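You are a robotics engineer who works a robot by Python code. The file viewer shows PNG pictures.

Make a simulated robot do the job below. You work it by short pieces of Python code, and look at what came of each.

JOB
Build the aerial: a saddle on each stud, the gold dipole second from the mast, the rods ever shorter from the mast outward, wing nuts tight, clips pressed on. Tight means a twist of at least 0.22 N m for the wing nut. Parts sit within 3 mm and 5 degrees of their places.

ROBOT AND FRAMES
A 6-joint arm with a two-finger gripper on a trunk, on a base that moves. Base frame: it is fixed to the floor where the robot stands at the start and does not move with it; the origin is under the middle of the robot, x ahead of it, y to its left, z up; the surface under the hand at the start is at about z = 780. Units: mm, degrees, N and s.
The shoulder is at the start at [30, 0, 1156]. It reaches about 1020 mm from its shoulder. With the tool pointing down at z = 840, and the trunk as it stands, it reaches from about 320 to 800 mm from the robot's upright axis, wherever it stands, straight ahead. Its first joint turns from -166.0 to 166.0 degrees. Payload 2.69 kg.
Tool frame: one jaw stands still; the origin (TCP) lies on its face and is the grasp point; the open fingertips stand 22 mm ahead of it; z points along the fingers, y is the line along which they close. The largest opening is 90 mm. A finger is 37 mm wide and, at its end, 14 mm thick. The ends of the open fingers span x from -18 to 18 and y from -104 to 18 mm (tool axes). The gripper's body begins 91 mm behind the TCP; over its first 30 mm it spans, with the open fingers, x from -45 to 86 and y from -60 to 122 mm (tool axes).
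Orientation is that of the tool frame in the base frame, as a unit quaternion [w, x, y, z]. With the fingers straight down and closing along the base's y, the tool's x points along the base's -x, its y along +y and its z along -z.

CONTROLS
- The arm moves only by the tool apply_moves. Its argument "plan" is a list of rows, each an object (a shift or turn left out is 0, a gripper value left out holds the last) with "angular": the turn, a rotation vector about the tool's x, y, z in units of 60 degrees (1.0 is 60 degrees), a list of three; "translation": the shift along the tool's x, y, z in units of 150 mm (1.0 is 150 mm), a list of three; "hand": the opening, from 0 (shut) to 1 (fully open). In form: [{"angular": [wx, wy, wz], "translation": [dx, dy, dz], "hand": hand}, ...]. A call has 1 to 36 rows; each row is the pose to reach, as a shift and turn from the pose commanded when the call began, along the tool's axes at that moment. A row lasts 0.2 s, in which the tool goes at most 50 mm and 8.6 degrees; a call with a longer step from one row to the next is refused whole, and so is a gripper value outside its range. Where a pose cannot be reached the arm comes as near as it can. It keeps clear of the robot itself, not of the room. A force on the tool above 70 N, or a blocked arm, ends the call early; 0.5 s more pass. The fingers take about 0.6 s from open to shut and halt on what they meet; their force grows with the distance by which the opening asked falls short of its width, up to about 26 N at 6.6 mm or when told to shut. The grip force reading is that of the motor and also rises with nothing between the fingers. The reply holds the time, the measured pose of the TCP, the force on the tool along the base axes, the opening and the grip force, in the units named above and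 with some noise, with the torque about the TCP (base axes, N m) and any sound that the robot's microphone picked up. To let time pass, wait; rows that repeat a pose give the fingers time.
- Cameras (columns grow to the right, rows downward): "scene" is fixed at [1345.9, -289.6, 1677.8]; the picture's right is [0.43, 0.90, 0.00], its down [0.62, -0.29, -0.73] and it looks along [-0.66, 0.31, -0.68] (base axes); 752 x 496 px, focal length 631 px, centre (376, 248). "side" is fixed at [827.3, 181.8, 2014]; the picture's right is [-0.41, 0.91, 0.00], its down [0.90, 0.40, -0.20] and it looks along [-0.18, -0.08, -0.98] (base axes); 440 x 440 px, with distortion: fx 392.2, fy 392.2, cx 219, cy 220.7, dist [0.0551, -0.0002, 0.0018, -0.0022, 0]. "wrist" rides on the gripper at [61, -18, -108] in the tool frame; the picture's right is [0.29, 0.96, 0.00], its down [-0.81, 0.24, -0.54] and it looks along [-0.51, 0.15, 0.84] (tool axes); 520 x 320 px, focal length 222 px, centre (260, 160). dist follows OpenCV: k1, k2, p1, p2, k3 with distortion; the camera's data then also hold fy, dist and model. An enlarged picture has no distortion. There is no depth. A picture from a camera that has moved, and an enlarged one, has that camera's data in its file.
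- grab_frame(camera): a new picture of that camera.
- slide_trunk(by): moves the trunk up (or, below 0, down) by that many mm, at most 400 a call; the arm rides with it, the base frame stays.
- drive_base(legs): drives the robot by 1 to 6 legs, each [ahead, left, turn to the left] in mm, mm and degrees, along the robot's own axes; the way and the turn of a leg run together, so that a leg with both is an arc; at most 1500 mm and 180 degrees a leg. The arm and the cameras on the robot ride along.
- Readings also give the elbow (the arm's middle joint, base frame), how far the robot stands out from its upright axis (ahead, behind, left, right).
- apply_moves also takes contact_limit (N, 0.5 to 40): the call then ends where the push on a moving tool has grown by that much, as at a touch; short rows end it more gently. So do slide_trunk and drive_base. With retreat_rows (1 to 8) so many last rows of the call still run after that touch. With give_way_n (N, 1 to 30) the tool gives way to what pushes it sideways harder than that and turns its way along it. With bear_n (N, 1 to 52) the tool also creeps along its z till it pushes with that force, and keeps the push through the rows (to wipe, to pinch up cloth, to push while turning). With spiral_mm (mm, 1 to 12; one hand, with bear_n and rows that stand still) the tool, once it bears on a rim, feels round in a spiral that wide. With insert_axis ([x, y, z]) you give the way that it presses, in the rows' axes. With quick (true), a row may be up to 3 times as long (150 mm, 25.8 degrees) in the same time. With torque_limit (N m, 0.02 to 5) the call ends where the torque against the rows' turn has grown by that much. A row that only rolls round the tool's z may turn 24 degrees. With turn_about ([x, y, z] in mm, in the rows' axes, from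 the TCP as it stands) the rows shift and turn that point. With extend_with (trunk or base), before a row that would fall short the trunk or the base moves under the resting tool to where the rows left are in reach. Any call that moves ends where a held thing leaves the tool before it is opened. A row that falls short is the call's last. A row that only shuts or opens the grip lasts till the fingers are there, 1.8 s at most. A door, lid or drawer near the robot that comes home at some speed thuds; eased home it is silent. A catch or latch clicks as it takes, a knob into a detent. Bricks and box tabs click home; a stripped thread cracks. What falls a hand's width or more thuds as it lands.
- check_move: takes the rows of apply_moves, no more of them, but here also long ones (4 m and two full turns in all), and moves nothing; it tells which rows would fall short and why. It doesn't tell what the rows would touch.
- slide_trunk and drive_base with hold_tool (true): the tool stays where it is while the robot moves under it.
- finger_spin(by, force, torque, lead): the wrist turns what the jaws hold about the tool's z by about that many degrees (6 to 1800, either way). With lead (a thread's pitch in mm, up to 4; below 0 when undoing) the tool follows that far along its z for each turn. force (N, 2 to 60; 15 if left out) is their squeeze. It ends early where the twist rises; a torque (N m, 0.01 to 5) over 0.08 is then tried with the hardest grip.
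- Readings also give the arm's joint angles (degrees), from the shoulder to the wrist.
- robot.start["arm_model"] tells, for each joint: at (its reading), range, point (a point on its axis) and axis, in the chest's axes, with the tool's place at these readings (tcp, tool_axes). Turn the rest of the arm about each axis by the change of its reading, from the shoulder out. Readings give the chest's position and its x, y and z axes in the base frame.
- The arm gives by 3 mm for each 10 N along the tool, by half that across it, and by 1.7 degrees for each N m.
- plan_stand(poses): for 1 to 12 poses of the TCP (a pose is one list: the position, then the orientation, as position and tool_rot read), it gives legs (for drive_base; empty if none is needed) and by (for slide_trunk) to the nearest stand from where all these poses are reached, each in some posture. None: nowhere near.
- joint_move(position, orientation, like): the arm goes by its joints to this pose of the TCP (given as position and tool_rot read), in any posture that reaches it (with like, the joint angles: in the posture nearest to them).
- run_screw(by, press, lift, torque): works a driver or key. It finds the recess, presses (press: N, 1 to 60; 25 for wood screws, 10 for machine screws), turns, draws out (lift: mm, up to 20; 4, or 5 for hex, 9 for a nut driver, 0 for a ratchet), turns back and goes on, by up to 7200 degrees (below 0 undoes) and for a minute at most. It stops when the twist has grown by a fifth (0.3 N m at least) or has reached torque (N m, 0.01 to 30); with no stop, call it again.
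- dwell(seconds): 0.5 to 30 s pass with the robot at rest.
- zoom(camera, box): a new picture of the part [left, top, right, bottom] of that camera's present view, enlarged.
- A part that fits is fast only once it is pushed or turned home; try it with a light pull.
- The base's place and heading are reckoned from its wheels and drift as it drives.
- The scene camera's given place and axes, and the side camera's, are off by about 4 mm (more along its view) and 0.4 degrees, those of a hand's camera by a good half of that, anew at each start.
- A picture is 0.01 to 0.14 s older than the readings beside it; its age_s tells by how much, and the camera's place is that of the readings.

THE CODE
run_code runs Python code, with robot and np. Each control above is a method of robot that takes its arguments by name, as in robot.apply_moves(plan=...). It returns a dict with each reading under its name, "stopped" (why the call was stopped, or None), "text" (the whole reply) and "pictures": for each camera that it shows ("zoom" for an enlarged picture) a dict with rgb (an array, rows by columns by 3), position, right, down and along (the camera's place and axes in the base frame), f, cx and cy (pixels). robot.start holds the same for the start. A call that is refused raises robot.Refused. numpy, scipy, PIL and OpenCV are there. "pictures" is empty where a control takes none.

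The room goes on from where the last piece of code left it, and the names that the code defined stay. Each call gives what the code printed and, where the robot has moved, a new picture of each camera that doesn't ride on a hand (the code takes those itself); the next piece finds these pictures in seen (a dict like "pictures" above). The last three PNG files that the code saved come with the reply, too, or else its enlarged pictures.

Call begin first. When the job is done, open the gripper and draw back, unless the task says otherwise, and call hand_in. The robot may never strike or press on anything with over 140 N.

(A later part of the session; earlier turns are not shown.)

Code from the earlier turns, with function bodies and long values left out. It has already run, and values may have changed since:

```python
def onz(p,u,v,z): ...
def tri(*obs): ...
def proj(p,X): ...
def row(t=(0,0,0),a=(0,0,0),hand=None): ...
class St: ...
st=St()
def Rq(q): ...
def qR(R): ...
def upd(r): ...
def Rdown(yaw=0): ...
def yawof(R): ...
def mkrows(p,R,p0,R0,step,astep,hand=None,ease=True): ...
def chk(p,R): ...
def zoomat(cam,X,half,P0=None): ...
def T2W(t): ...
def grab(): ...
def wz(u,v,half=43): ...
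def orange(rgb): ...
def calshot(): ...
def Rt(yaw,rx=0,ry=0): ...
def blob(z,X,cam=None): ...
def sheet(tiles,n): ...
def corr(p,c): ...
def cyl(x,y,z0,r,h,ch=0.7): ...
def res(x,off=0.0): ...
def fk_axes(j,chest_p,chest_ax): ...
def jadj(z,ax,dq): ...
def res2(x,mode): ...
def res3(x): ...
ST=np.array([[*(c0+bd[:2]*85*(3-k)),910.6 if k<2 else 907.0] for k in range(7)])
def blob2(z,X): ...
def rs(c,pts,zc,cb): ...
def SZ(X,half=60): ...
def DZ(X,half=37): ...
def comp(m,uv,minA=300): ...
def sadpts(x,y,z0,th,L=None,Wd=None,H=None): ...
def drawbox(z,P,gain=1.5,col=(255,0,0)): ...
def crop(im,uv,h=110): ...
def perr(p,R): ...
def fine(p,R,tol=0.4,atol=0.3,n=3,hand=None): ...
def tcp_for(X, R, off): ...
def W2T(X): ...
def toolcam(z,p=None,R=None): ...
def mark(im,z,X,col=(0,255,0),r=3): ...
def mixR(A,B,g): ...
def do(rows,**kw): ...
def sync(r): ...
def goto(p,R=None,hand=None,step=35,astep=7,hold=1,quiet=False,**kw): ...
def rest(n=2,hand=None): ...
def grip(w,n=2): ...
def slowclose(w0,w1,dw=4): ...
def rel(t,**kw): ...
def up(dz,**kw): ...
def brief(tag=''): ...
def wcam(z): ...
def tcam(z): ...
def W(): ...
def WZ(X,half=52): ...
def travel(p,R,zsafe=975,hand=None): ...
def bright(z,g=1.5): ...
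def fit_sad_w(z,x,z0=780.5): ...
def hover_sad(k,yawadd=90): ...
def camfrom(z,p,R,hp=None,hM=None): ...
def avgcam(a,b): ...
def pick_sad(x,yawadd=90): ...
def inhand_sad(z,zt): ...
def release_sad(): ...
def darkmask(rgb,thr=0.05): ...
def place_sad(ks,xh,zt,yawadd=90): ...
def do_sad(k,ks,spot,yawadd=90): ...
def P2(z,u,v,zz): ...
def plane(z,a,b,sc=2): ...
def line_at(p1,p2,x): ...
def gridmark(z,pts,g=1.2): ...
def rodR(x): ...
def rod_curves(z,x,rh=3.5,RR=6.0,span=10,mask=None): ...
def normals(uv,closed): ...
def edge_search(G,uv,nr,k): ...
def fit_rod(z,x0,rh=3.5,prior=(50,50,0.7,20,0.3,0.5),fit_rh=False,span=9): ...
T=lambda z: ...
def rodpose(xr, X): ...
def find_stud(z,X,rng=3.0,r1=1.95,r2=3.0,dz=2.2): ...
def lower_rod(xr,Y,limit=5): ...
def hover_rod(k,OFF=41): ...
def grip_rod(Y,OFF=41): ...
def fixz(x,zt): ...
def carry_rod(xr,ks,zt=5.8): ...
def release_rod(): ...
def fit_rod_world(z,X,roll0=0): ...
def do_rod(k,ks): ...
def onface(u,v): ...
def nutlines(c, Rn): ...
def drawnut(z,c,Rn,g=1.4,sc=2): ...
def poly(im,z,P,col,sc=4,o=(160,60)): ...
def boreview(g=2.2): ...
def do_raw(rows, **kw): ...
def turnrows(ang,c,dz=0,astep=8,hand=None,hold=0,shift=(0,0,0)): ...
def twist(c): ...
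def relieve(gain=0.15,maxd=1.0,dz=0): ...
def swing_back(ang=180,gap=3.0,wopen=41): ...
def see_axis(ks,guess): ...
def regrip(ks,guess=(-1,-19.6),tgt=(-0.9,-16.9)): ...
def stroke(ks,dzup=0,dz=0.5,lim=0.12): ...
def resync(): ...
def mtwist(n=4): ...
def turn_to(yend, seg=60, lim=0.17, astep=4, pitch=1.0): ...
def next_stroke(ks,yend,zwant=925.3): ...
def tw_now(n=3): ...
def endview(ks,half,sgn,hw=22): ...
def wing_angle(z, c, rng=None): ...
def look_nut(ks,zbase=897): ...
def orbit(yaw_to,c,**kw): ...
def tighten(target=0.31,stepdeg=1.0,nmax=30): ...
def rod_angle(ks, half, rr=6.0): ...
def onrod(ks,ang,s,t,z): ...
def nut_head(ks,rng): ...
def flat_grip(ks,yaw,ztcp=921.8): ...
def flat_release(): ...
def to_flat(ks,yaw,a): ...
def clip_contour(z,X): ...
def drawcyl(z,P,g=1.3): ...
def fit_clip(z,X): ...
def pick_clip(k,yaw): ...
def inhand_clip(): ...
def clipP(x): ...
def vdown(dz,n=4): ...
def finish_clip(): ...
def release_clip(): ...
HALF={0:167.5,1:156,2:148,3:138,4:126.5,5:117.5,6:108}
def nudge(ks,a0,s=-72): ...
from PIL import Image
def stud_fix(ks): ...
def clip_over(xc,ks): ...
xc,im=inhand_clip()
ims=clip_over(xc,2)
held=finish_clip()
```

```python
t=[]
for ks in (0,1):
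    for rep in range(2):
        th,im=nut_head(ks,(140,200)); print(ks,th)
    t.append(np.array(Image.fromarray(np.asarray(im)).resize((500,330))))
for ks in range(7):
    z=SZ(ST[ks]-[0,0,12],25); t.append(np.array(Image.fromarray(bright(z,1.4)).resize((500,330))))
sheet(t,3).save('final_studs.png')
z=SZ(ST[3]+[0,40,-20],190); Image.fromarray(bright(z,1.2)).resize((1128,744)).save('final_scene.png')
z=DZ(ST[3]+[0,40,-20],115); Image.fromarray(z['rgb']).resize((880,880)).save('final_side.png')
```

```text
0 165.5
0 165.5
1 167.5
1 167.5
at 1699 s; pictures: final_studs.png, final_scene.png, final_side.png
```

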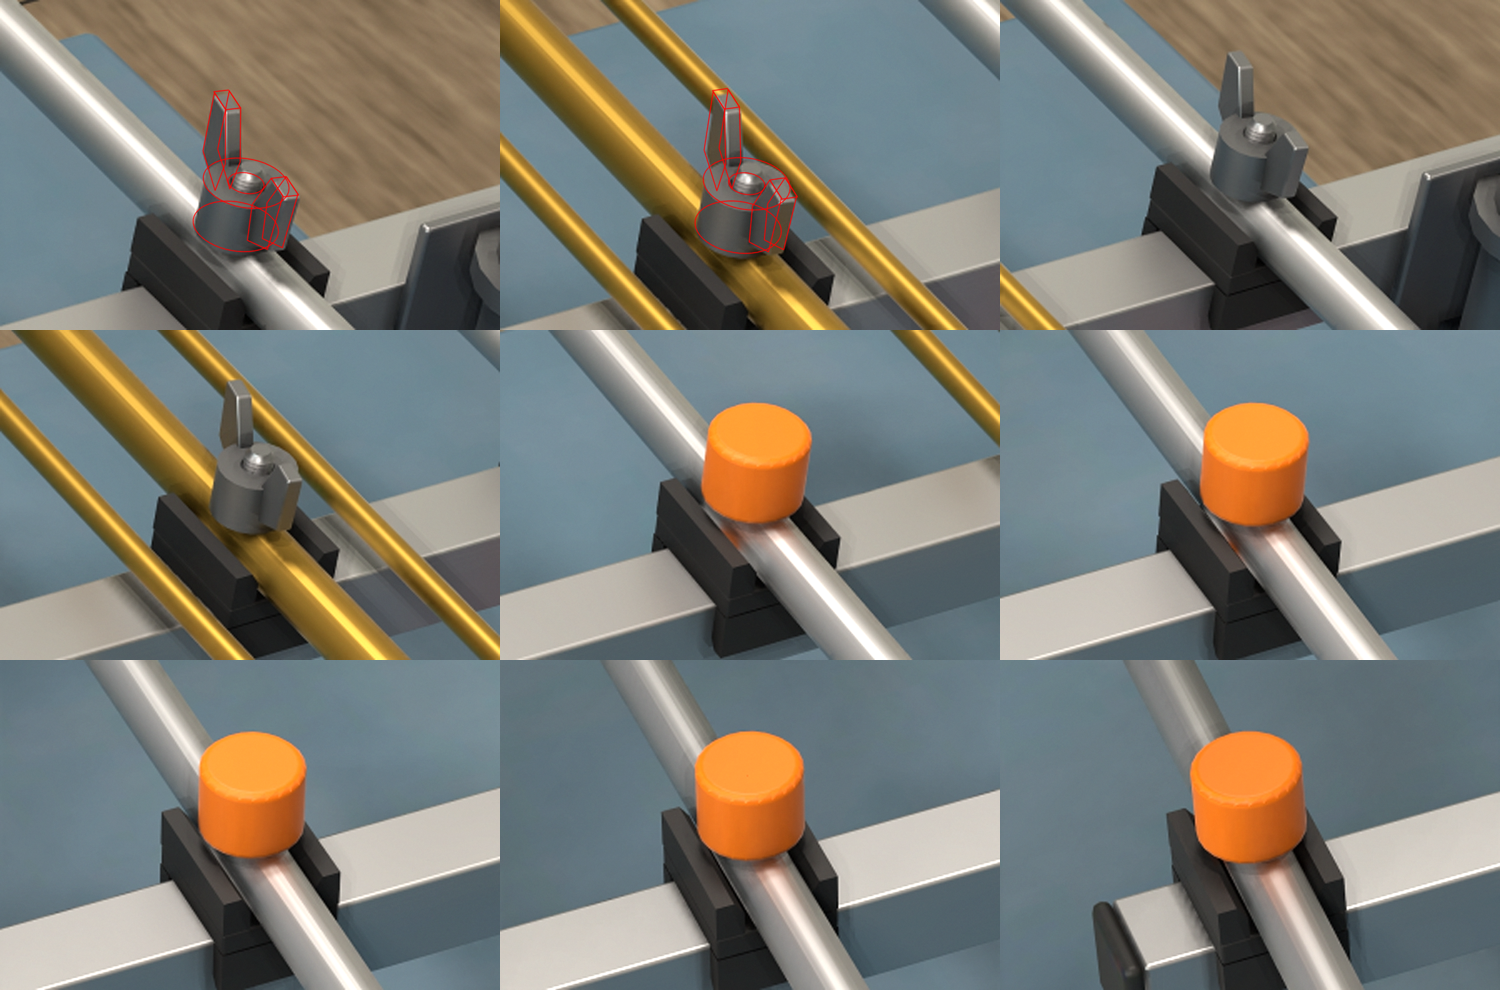

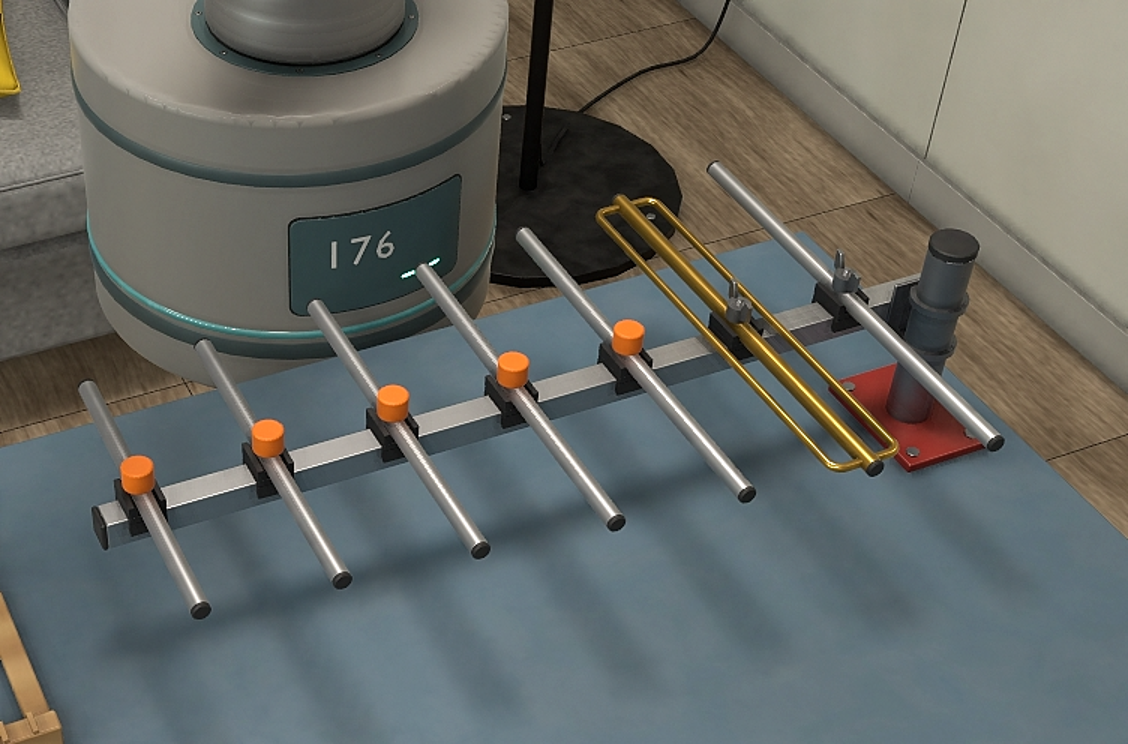

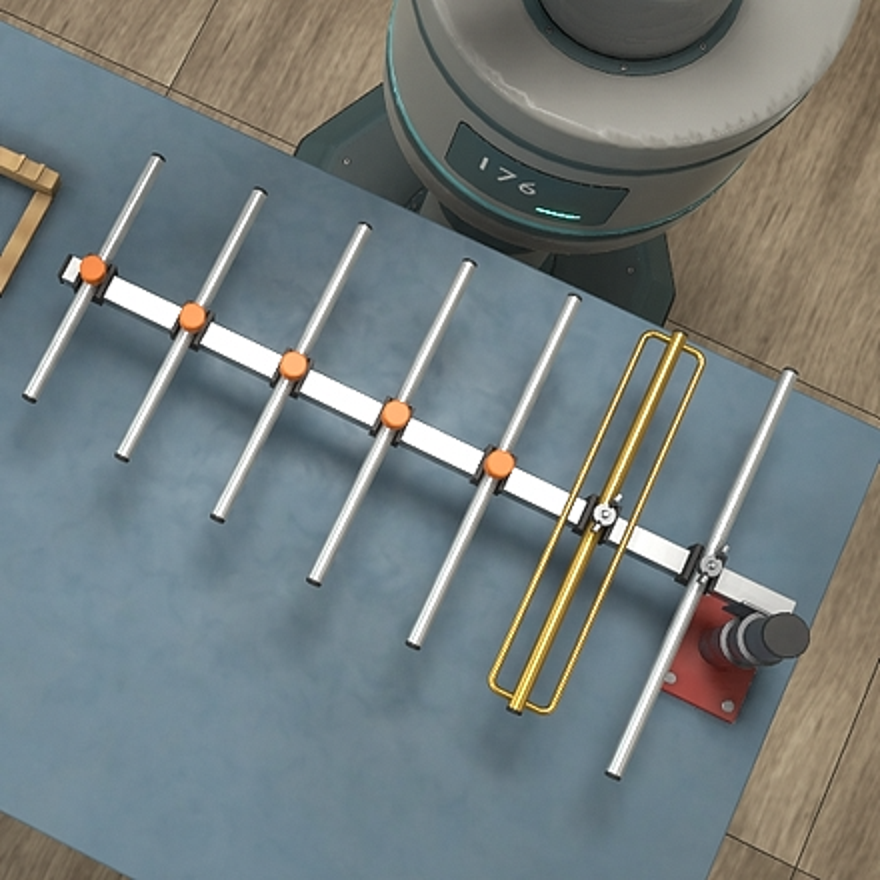

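```python
goto([560,-280,1060],Rdown(-20),hand=1.0,hold=4); brief('clear')
robot.dwell(seconds=10)
for ks in (0,1): print('nut',ks,nut_head(ks,(140,200))[0])
for k in range(7): print(k,rod_angle(k,HALF[k])[0])
a=robot.start['pictures']['scene']['rgb']; b=robot.grab_frame(camera='scene')['pictures']['scene']['rgb']
Image.fromarray(np.hstack([a,b])).save('cmp_scene.png')
a=robot.start['pictures']['side']['rgb']; b=robot.grab_frame(camera='side')['pictures']['side']['rgb']
Image.fromarray(np.hstack([a,b])).resize((1540,770)).save('cmp_side.png')
```

```text
clear p [ 560.6 -278.8 1059.1] c [ 560.07 -279.86 1059.89] yaw -19.9 tilt [0.15 0.21] F [0.14, 0.29, 0.14] M [0.04, -0.02, 0.02] w 90.0 g 0.0 
nut 0 165.5
nut 1 167.5
0 [np.float64(-0.26), None]
1 [np.float64(0.37), None]
2 [np.float64(-0.01), None]
3 [np.float64(-0.23), np.float64(1.27)]
4 [np.float64(-0.36), np.float64(-1.51)]
5 [np.float64(-0.37), np.float64(0.02)]
6 [np.float64(0.24), np.float64(-0.58)]
at 1710 s; pictures: scene, side, cmp_scene.png, cmp_side.png
```

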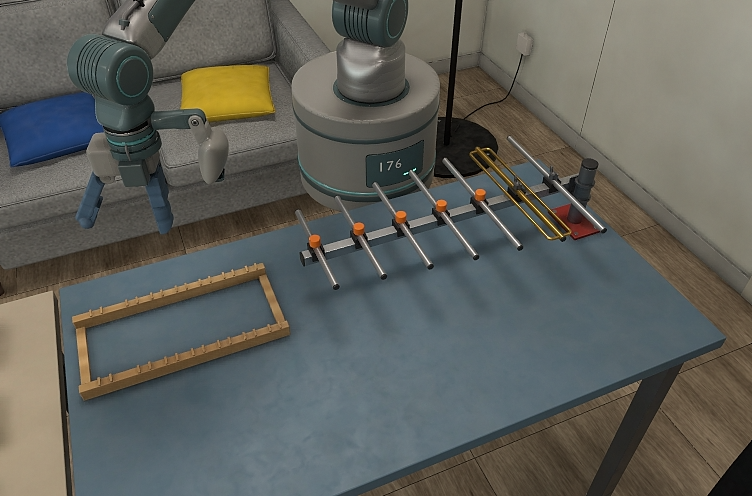

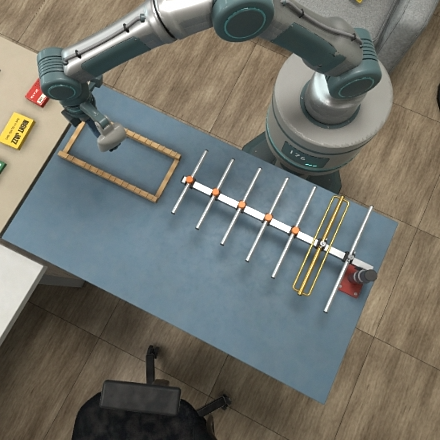

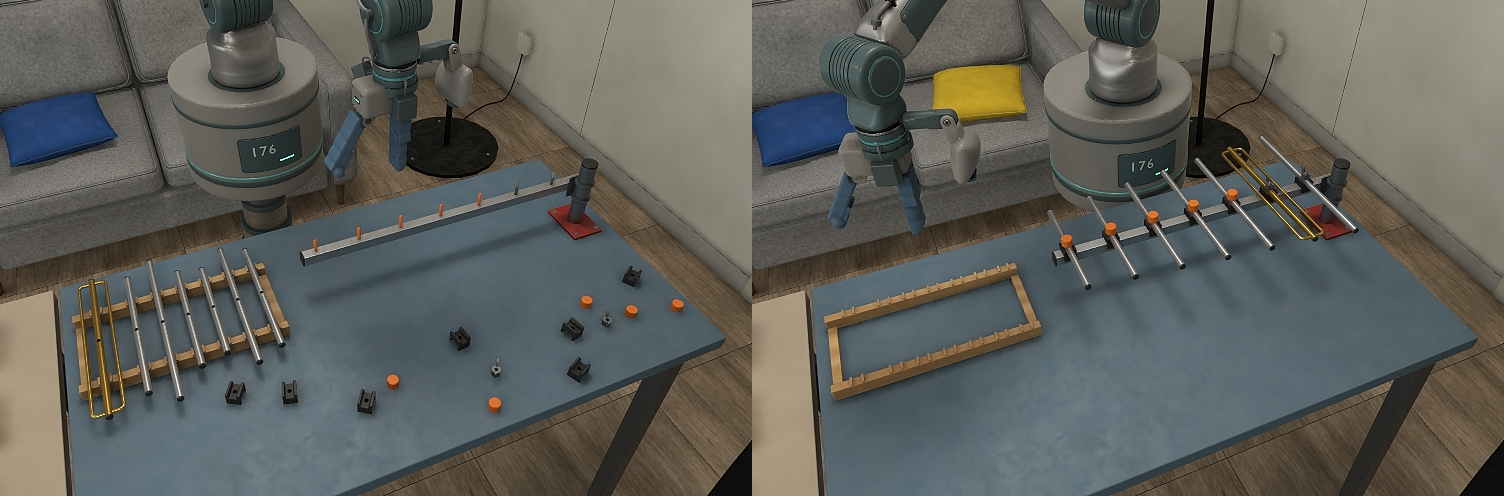

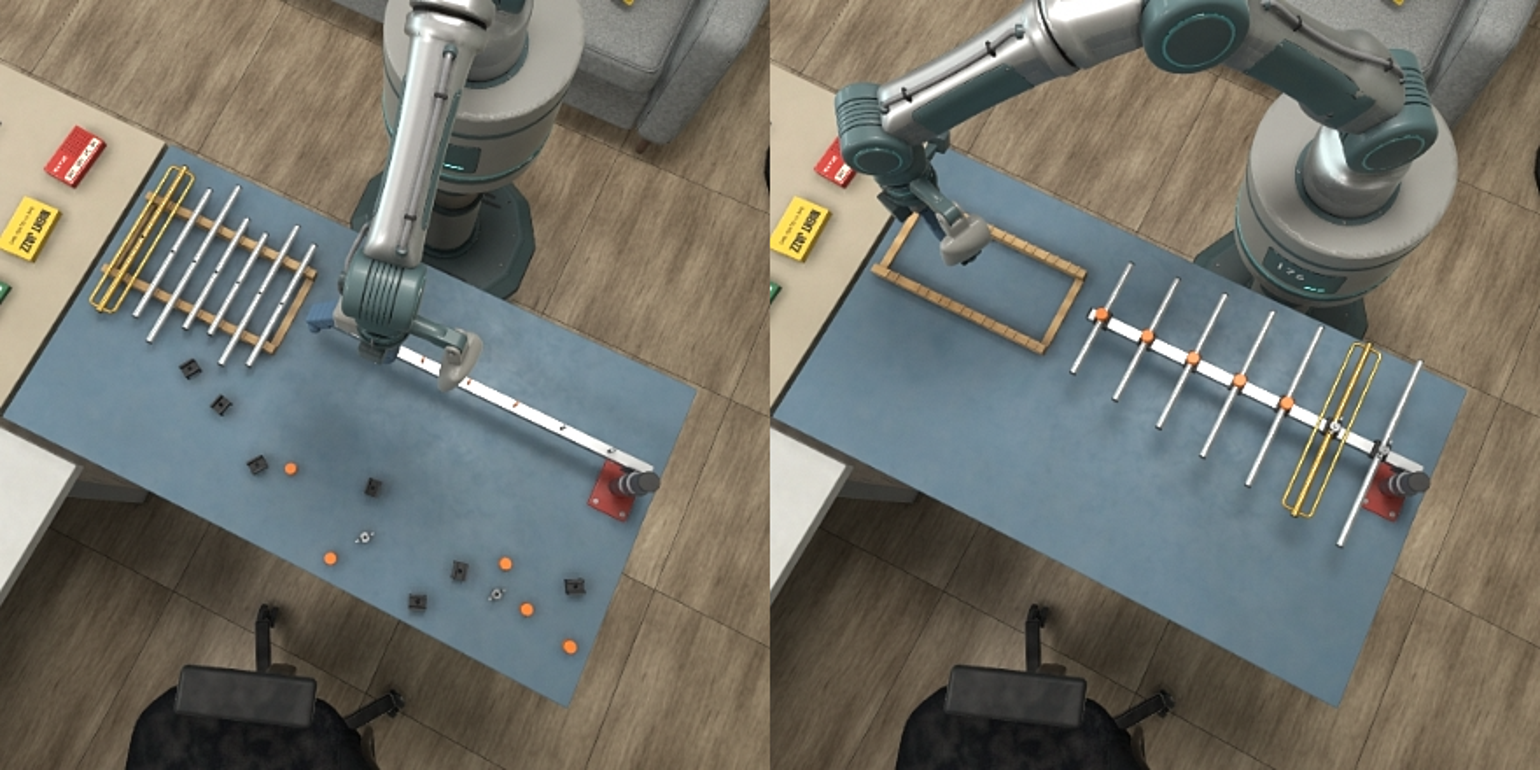

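Request:
hand_in()

```text
Handed in.
```

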